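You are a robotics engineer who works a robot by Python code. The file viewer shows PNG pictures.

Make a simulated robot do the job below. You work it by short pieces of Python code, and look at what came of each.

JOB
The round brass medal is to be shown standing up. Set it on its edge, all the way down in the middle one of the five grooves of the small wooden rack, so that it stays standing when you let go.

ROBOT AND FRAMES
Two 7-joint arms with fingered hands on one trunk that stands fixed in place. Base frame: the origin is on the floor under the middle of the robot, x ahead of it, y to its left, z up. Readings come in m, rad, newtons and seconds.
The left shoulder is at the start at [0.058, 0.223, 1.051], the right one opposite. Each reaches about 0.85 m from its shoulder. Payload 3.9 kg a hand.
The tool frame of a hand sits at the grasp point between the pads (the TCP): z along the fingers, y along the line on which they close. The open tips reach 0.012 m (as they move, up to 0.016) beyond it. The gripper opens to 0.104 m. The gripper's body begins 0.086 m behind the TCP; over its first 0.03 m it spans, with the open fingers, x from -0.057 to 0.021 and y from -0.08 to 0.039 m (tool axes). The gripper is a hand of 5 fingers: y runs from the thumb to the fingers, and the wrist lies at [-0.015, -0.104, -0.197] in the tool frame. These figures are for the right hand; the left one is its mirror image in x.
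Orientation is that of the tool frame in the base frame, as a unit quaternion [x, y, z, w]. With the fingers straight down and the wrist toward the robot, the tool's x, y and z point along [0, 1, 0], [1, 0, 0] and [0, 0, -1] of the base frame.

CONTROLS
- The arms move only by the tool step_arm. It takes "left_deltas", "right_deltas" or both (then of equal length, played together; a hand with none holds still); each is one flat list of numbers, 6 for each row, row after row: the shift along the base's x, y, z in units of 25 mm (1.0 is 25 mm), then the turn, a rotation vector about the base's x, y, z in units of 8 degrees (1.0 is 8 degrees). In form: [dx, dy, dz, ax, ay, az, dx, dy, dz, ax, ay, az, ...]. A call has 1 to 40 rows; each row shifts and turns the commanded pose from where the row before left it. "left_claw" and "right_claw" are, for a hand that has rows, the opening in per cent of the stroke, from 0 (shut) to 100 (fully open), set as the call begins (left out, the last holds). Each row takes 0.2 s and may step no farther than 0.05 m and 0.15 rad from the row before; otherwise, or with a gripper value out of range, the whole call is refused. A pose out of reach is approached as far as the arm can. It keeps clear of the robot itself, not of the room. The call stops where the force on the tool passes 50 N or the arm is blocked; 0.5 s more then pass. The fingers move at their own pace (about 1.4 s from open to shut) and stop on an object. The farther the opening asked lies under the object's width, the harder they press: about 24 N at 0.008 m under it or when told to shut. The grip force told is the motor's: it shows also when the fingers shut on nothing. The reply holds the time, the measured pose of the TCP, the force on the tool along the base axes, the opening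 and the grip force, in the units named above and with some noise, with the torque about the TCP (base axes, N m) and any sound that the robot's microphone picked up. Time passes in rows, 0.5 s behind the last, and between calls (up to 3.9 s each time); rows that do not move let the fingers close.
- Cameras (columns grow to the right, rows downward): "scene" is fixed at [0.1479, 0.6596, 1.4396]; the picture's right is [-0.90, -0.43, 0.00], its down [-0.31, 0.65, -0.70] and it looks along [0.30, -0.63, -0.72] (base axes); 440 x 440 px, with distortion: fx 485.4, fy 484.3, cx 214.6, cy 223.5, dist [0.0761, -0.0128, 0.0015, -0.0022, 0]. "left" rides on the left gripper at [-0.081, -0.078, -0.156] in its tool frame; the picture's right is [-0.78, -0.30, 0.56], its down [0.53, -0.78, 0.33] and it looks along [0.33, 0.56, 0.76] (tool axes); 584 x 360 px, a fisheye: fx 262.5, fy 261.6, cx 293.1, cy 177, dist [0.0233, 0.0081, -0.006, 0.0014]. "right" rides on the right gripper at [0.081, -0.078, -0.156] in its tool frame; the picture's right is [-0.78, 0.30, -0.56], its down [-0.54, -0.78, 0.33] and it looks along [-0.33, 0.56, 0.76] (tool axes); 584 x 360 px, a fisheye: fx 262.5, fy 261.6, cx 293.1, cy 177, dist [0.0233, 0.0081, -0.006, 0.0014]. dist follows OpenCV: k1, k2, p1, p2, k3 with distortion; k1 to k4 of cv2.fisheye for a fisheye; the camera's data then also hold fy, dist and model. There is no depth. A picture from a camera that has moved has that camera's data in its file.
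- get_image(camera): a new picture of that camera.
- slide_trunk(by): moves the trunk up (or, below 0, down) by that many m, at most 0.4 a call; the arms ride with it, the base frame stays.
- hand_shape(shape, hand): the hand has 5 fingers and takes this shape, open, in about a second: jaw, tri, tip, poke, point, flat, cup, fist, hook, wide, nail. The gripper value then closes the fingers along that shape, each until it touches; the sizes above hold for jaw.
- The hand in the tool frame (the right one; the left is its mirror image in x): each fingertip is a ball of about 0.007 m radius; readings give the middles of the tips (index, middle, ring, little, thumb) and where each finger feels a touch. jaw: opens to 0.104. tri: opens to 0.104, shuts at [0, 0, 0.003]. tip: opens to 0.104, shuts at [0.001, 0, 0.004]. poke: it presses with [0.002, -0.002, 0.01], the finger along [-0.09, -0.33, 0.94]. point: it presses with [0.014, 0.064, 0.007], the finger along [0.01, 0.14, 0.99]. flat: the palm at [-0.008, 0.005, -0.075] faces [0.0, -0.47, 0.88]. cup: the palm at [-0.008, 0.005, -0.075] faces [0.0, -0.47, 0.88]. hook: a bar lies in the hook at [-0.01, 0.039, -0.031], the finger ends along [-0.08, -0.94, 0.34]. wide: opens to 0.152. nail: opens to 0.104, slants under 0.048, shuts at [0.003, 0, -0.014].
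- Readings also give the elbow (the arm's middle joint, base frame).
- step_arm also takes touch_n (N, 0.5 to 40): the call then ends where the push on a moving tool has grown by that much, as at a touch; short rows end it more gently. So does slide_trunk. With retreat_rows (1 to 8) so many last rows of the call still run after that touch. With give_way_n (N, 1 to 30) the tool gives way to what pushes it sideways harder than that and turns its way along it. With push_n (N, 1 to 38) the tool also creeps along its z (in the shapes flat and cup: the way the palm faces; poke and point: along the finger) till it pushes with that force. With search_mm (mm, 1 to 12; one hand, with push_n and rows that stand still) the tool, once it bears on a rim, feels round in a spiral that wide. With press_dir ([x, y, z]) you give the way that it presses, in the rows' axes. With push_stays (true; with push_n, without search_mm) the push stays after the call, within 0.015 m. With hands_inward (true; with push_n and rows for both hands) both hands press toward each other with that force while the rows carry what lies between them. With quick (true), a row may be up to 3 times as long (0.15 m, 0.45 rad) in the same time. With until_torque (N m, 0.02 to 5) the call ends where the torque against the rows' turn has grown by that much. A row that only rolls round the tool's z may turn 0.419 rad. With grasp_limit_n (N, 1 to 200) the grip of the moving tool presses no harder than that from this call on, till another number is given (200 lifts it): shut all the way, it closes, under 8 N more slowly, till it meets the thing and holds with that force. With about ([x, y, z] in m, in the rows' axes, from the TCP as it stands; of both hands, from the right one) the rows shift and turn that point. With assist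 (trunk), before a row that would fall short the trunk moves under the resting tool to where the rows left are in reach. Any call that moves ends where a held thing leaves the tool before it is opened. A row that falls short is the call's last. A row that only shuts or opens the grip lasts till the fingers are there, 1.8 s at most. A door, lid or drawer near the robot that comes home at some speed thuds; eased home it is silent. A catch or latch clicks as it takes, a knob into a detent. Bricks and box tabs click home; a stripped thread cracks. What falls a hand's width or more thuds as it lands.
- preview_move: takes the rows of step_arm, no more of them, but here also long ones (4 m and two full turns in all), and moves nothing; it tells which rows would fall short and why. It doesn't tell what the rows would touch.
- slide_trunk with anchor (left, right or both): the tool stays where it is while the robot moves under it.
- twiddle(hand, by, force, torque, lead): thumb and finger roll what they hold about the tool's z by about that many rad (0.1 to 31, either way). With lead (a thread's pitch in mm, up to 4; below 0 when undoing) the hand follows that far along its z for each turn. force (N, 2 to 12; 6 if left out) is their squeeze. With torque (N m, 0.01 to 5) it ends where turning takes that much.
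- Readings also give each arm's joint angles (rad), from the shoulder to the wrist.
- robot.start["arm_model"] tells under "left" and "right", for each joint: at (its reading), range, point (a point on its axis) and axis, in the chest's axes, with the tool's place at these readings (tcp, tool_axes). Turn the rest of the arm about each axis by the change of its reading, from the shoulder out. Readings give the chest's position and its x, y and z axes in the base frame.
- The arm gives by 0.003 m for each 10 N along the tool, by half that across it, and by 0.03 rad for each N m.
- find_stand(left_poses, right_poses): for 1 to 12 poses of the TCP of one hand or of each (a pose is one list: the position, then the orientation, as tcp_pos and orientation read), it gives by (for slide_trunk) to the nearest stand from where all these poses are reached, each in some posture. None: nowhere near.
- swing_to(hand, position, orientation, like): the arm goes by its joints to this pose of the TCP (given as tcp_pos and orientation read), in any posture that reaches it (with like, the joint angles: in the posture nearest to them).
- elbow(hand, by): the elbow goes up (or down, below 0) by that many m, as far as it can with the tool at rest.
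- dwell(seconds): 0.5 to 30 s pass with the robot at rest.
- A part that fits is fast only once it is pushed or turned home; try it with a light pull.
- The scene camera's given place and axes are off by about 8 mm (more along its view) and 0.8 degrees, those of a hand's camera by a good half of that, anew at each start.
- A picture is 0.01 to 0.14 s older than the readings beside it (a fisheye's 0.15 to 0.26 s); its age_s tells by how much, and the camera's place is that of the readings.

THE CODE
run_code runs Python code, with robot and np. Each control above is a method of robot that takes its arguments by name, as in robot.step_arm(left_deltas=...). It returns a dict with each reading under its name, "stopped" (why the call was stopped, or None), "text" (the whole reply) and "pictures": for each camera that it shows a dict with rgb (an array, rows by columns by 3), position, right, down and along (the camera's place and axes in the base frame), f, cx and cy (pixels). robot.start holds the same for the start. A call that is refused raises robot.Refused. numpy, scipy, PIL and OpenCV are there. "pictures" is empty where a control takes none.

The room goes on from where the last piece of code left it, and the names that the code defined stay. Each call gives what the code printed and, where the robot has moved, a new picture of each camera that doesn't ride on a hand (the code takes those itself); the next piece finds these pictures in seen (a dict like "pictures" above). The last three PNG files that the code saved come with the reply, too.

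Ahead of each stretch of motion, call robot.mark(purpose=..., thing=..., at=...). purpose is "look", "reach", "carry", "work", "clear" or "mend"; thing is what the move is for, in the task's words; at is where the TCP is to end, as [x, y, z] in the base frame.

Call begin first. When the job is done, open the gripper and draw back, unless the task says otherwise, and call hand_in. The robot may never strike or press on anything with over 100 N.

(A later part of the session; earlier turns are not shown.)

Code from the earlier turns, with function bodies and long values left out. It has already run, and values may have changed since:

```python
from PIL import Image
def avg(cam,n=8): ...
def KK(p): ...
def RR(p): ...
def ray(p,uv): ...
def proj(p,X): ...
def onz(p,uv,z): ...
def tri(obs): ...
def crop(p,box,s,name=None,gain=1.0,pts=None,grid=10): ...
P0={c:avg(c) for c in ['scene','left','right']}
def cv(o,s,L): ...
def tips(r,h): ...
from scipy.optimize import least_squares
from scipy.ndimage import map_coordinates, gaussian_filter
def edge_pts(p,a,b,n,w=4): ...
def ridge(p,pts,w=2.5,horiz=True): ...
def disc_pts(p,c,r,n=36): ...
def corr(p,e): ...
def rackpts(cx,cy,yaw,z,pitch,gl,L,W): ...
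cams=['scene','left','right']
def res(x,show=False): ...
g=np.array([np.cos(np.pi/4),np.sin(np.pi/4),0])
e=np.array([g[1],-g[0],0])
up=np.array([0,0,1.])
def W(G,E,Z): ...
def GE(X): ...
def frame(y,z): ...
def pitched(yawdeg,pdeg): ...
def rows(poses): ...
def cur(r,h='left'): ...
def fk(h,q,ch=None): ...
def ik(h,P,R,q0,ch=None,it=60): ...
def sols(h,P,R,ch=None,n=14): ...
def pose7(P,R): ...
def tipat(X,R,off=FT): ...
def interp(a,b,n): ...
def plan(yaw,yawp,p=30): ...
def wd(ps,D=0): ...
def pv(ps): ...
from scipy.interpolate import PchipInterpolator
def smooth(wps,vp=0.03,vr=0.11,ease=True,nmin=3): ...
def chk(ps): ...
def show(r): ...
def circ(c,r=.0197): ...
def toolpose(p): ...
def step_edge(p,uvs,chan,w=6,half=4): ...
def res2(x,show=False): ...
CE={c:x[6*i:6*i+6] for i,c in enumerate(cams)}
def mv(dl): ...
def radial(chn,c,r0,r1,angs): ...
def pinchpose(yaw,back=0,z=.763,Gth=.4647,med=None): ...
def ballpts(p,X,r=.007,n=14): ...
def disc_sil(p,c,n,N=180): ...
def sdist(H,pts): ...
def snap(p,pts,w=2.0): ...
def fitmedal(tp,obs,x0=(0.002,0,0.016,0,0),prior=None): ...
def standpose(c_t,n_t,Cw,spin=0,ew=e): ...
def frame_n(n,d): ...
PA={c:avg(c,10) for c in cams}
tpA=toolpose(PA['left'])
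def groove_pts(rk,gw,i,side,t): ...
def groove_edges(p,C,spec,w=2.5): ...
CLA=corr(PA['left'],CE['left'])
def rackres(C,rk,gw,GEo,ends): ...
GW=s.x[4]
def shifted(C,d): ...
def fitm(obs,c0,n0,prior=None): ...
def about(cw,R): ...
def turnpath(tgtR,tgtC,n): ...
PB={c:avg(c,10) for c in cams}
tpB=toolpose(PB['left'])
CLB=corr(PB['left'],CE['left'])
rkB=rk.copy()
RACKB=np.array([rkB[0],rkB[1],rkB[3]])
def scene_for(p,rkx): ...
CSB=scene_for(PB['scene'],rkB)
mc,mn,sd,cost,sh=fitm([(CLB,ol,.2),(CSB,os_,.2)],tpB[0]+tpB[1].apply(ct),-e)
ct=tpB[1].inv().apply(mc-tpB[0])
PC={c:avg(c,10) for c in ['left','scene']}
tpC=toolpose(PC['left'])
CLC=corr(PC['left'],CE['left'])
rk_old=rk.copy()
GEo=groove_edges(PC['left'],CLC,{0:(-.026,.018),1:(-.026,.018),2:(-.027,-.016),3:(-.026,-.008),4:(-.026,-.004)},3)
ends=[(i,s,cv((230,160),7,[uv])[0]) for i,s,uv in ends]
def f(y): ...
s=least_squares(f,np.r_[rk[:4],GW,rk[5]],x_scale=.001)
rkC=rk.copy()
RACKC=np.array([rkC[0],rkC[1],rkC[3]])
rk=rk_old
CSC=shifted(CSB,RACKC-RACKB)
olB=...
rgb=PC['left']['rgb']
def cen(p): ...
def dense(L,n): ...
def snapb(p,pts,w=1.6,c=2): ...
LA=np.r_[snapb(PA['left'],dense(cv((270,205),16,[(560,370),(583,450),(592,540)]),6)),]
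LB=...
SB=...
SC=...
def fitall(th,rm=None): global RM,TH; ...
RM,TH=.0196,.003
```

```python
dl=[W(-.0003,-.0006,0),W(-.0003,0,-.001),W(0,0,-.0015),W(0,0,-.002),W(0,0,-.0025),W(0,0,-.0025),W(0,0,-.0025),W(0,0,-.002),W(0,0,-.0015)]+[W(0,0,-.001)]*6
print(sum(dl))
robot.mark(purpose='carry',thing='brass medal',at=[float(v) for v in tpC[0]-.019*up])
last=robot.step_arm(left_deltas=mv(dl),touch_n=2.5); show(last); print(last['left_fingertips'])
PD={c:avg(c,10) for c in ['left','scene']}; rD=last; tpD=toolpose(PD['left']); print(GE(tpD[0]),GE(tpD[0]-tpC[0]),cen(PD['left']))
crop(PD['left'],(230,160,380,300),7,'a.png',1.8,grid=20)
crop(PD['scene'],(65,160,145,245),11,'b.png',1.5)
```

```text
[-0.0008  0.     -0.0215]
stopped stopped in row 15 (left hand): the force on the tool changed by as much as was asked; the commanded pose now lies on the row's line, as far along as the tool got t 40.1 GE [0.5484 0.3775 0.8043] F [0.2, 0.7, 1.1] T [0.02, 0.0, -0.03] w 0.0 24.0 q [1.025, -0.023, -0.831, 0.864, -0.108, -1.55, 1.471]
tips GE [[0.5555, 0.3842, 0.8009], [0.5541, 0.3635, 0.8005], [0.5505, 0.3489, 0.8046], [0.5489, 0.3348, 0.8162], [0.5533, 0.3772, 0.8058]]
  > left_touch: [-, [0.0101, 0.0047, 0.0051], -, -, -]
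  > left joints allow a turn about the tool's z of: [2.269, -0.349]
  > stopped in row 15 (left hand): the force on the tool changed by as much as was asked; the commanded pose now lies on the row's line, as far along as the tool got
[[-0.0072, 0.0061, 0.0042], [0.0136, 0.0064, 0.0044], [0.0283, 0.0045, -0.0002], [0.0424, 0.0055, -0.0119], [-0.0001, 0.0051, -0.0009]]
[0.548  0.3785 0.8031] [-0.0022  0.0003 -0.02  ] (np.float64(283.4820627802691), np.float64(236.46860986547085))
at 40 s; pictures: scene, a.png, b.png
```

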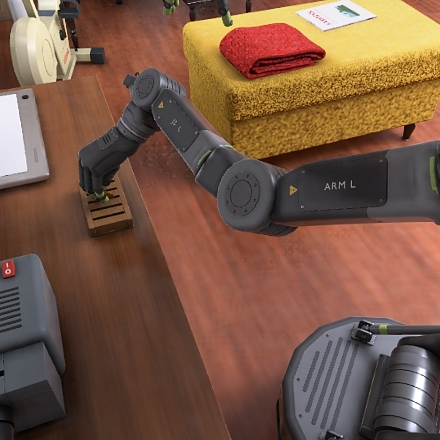

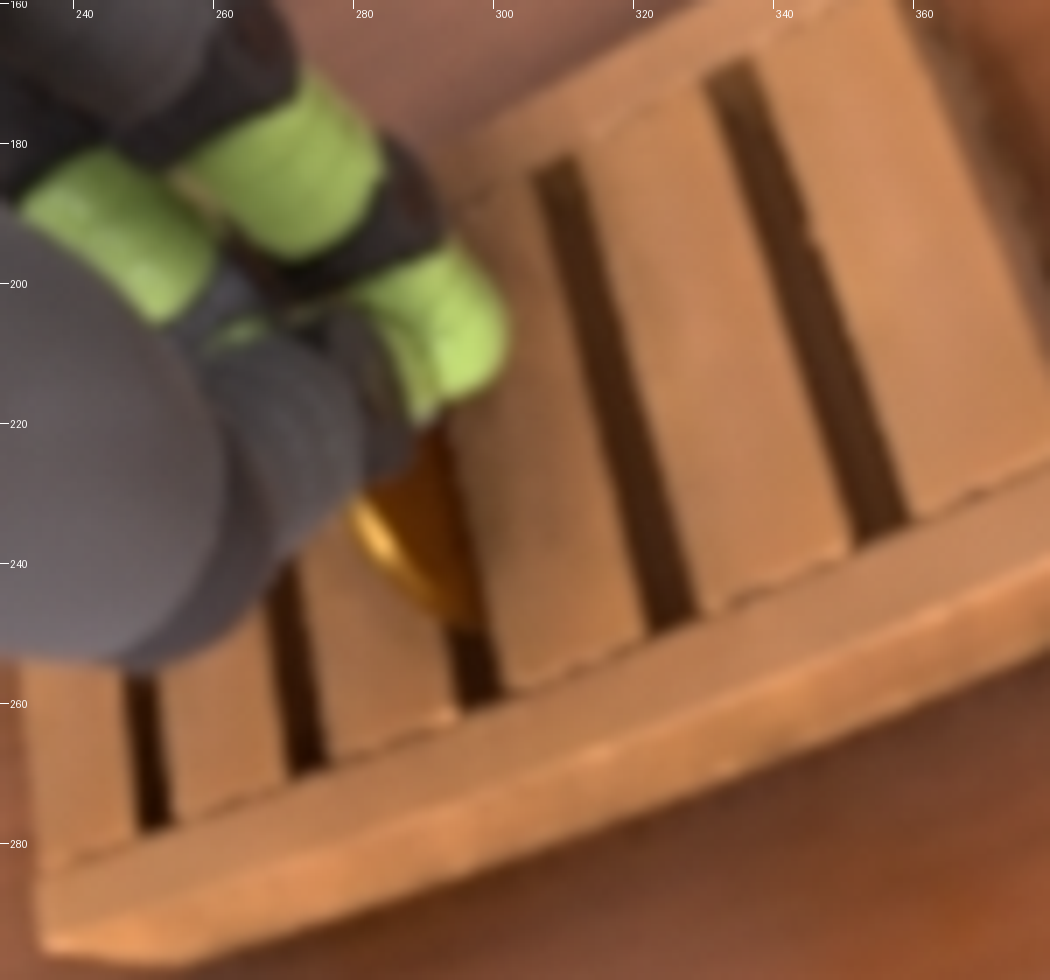

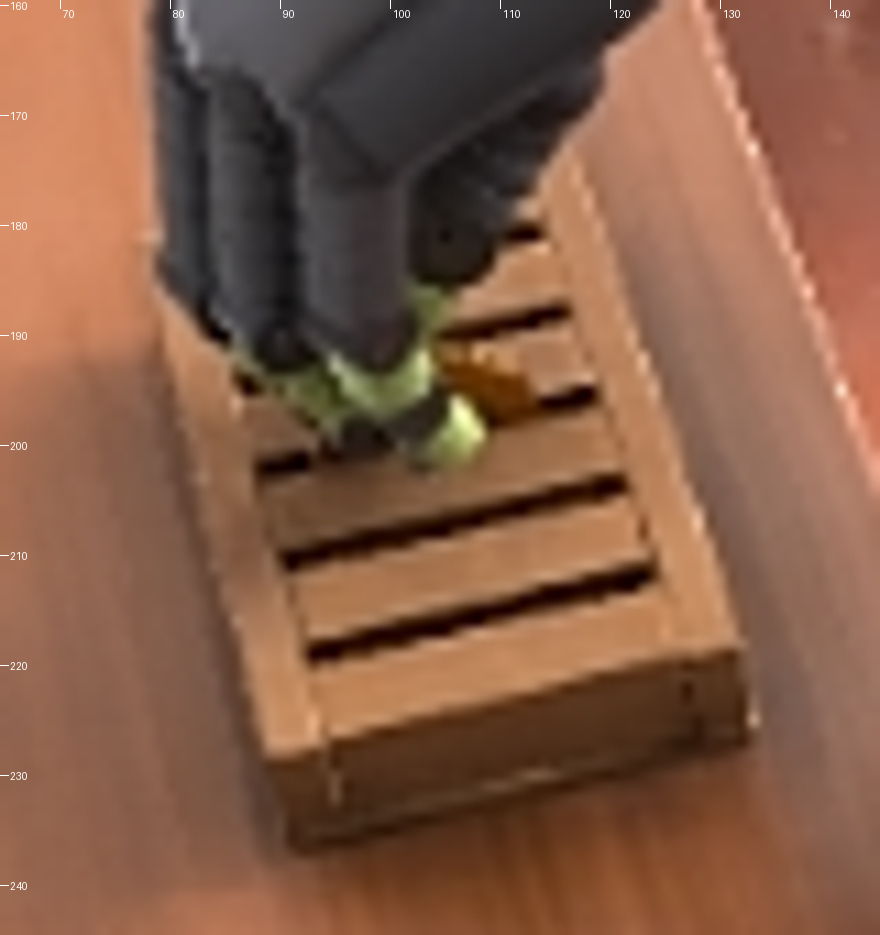

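```python
robot.mark(purpose='clear',thing='brass medal',at=[float(v) for v in tpD[0]+np.array([-.05,.04,.13])])
last=robot.step_arm(left_deltas=mv([np.zeros(3)]*4+[W(0,0,z) for z in (.004,.009,.012,.008)]),left_claw=35); show(last)
PE={c:avg(c,8) for c in ['left','scene']}; tpE=toolpose(PE['left'])
crop(PE['left'],(230,160,400,320),6,'a.png',1.8,grid=20)
crop(PE['scene'],(65,160,145,245),11,'b.png',1.5)
```

```text
stopped None t 43.0 GE [0.5479 0.3778 0.8361] F [0.5, -0.5, -0.6] T [0.01, 0.01, -0.01] w 0.0366 0.1 q [1.051, -0.009, -0.81, 0.935, -0.099, -1.623, 1.431]
tips GE [[0.5734, 0.3814, 0.8355], [0.5717, 0.3652, 0.8346], [0.5704, 0.3478, 0.839], [0.5696, 0.3331, 0.8511], [0.5222, 0.3797, 0.8307]]
  > left joints allow a turn about the tool's z of: [2.269, -0.349]
at 43 s; pictures: scene, a.png, b.png
```

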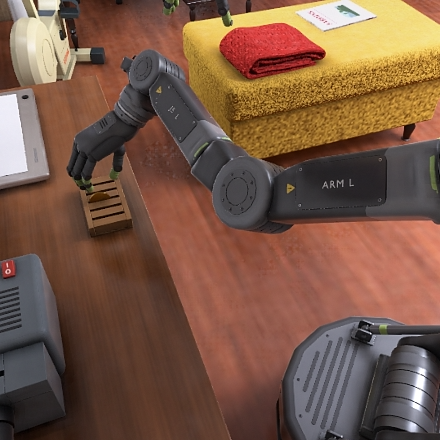

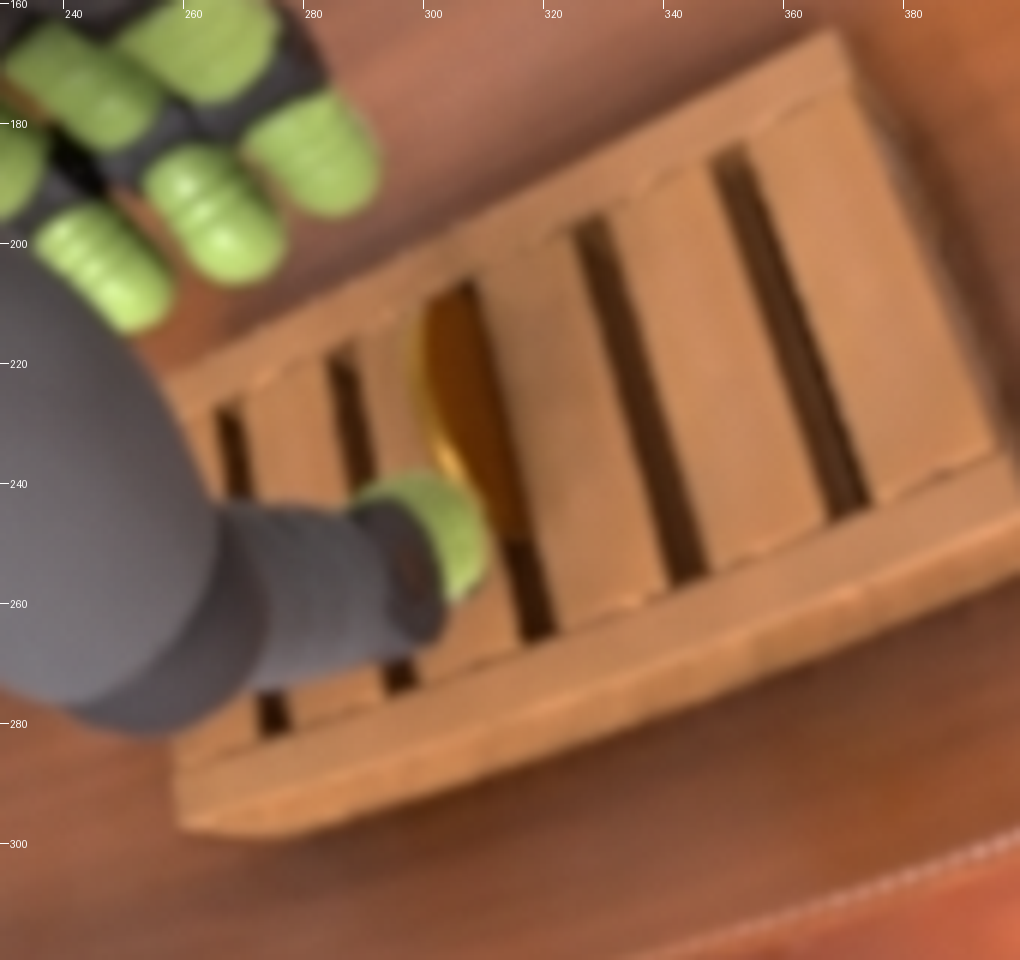

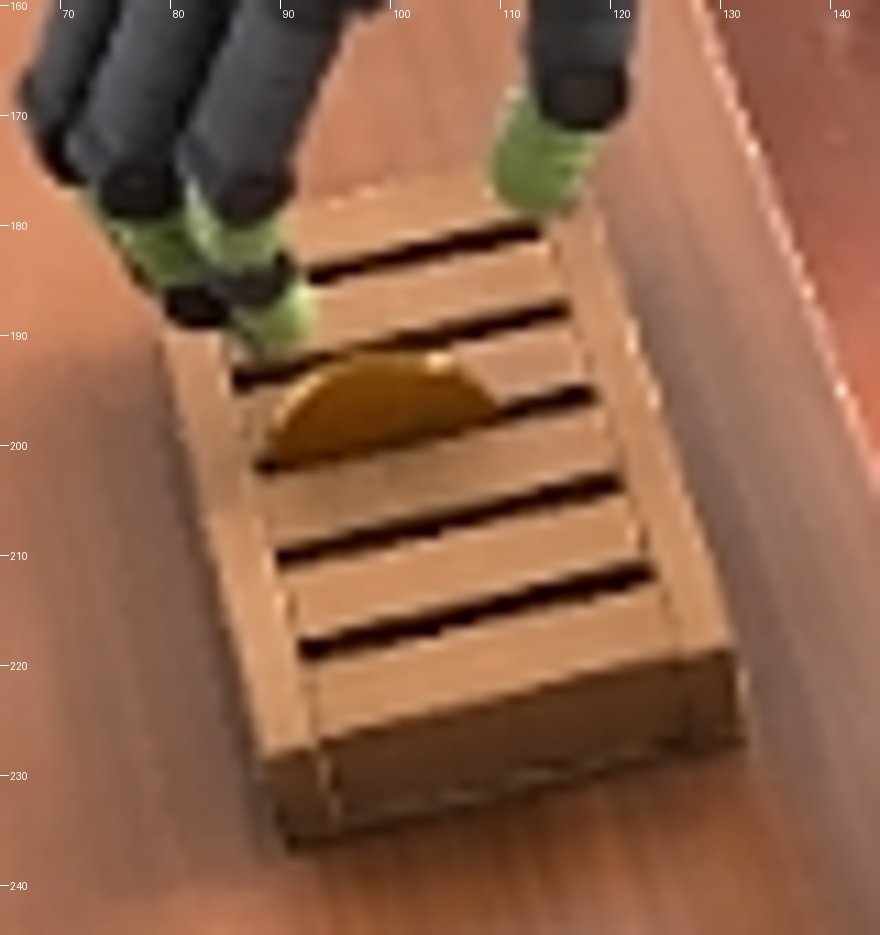

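```python
c=tpE
ps=smooth([c,(c[0]+np.array([-.008,.006,.04]),c[1]),(c[0]+np.array([-.07,.05,.11]),c[1])],vp=.03); print(chk(ps),pv(ps))
robot.mark(purpose='clear',thing='brass medal',at=[float(v) for v in ps[-1][0]])
last=robot.step_arm(left_deltas=rows(ps),left_claw=100); show(last)
PF={c:avg(c,10) for c in cams}
# depth of the medal from the two views taken after the release
CLE=corr(PE['left'],CE['left']); rk_old=rk.copy(); rk=rkC.copy()
GEo=groove_edges(PE['left'],CLE,{0:(-.026,.018),1:(-.026,.018),2:(-.027,-.016),3:(.008,.02),4:(.014,.024)},3)
ends=[(0,-1,(853,511)),(1,-1,(691,581)),(2,-1,(541,637)),(3,-1,(403,688)),(4,-1,(277,733)),(0,1,(726,151)),(1,1,(587,221))]
ends=[(i,s,cv((230,160),6,[uv])[0]) for i,s,uv in ends]
def f(y):
    k=rk.copy();k[:4]=y[:4];k[5]=y[5]; return rackres(CLE,k,y[4],GEo,ends)
s=least_squares(f,np.r_[rk[:4],GW,rk[5]],x_scale=.001); RACKE=np.array([s.x[0],s.x[1],s.x[3]]); print('rack',GE(RACKE),np.degrees(s.x[2]),'before',GE(RACKC)); rk=rk_old
CSE=shifted(CSB,RACKC-RACKB)
oS=snapb(PE['scene'],dense(cv((65,160),11,[(268,445),(285,400),(320,368),(370,350),(420,350),(465,372),(495,402)]),12),1.0)
oL=snapb(PE['left'],dense(cv((230,160),6,[(420,310),(411,350),(413,395),(425,440)]),7),1.5)
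o=fitm([(CLE,oL,.3),(CSE,oS,.3)],RACKE+g*.008,-e,prior=lambda c,n:[((c-RACKE)@e)/.001,(n@g)/.03,n[2]/.08])
print('medal centre rel. rack top, mm',(GE(o[0]-RACKE)*1000).round(1),'normal',GE(o[1]),'bottom z',o[0][2]-RM)
crop(PF['scene'],(65,160,145,245),11,'b.png',1.5)
crop(PF['left'],(0,0,584,360),2,'a.png',1.6,grid=0)
```

```text
(np.float64(0.028909601422060557), 0.0, 7) every row is in reach
stopped None t 45.0 GE [0.5346 0.2902 0.9475] F [0.0, -0.2, -0.3] T [-0.04, 0.0, 0.01] w 0.0981 0.1 q [1.274, 0.389, -1.147, 1.538, 0.435, -1.972, 1.63]
tips GE [[0.5915, 0.2922, 0.9514], [0.593, 0.2745, 0.9504], [0.592, 0.2583, 0.9531], [0.5833, 0.243, 0.971], [0.4765, 0.2952, 0.9388]]
  > left joints allow a turn about the tool's z of: [3.316, -1.571]
rack [0.5495 0.3712 0.7854] 44.62990445968121 before [0.5491 0.3697 0.7846]
medal centre rel. rack top, mm [ 5.8 -1.4 -0.8] normal [ 0.1045 -0.9915  0.077 ] bottom z 0.7649993925741323
at 53 s; pictures: scene, b.png, a.png
```

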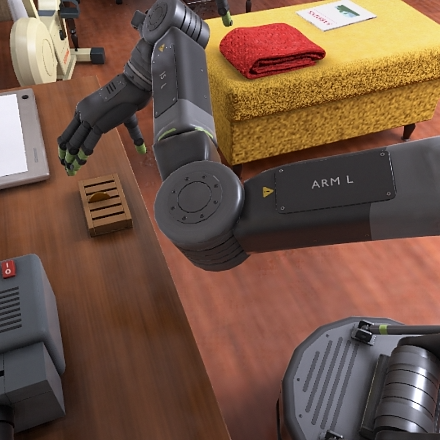

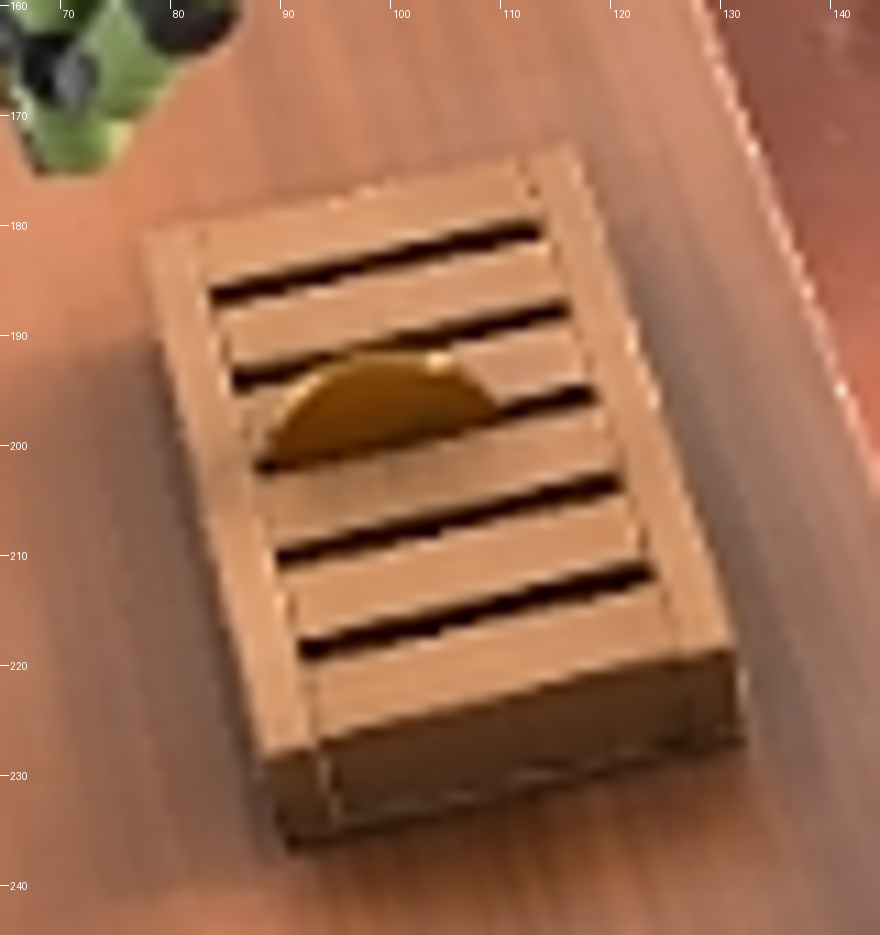

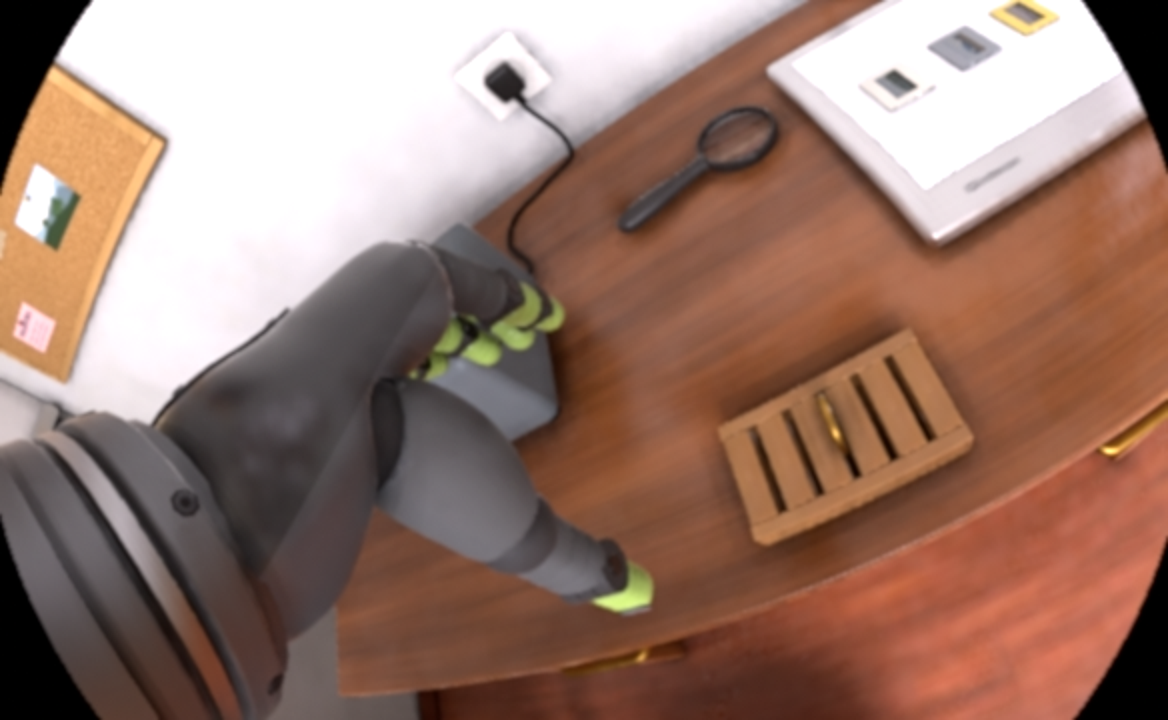

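```python
PG={c:avg(c,10) for c in ['scene','left']}
print('change in rack area since release',np.abs(PG['scene']['rgb'][190:203,88:112]-PE['scene']['rgb'][190:203,88:112]).mean())
a=crop(P0['scene'],(0,60,240,440),2,None,1.3,grid=0);b=crop(PG['scene'],(0,60,240,440),2,None,1.3,grid=0)
im=Image.new('RGB',(960,760));im.paste(a,(0,0));im.paste(b,(480,0));im.save('a.png')
crop(PG['left'],(350,155,500,280),6,'b.png',1.7,grid=0)
```

```text
change in rack area since release 4.197008547008546
at 59 s; pictures: a.png, b.png
```

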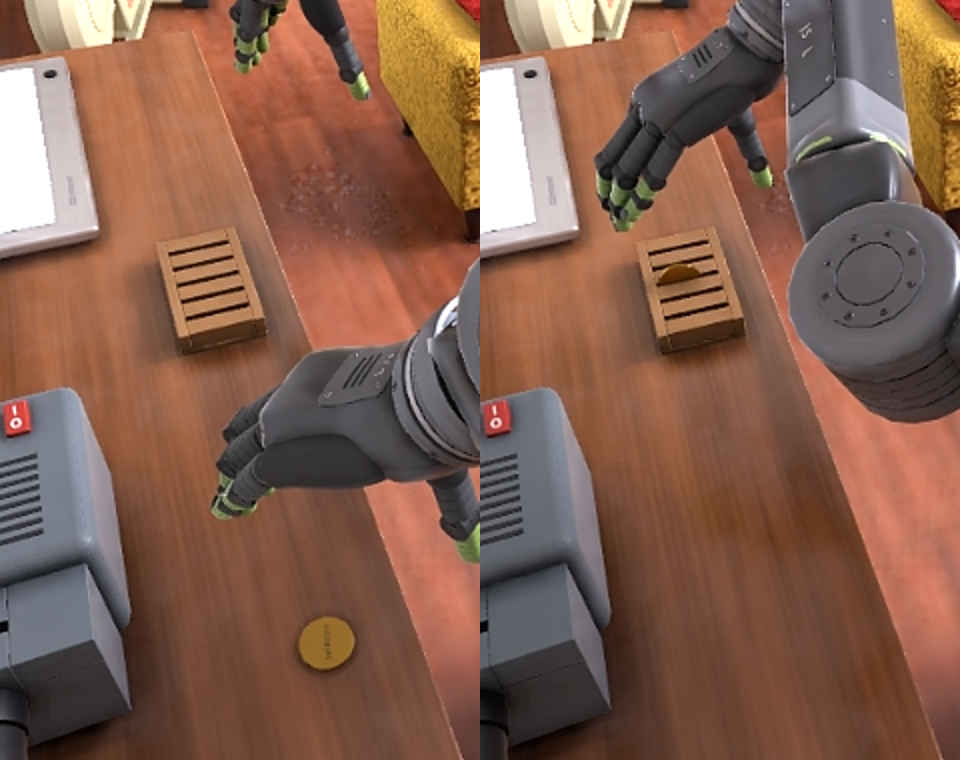

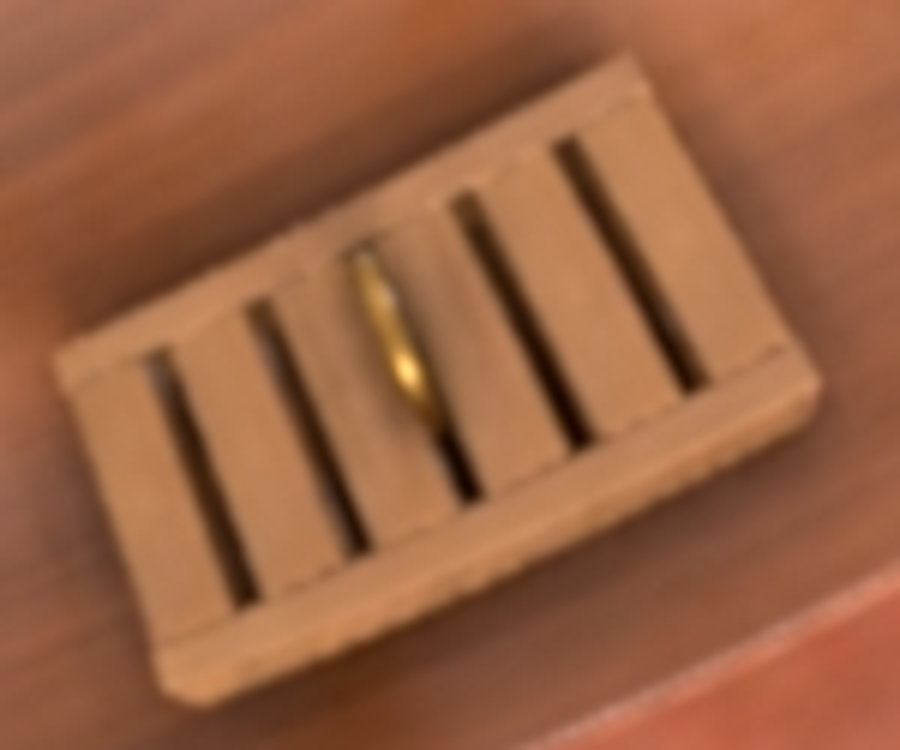

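Request:
hand_in()

```text
Handed in.
```

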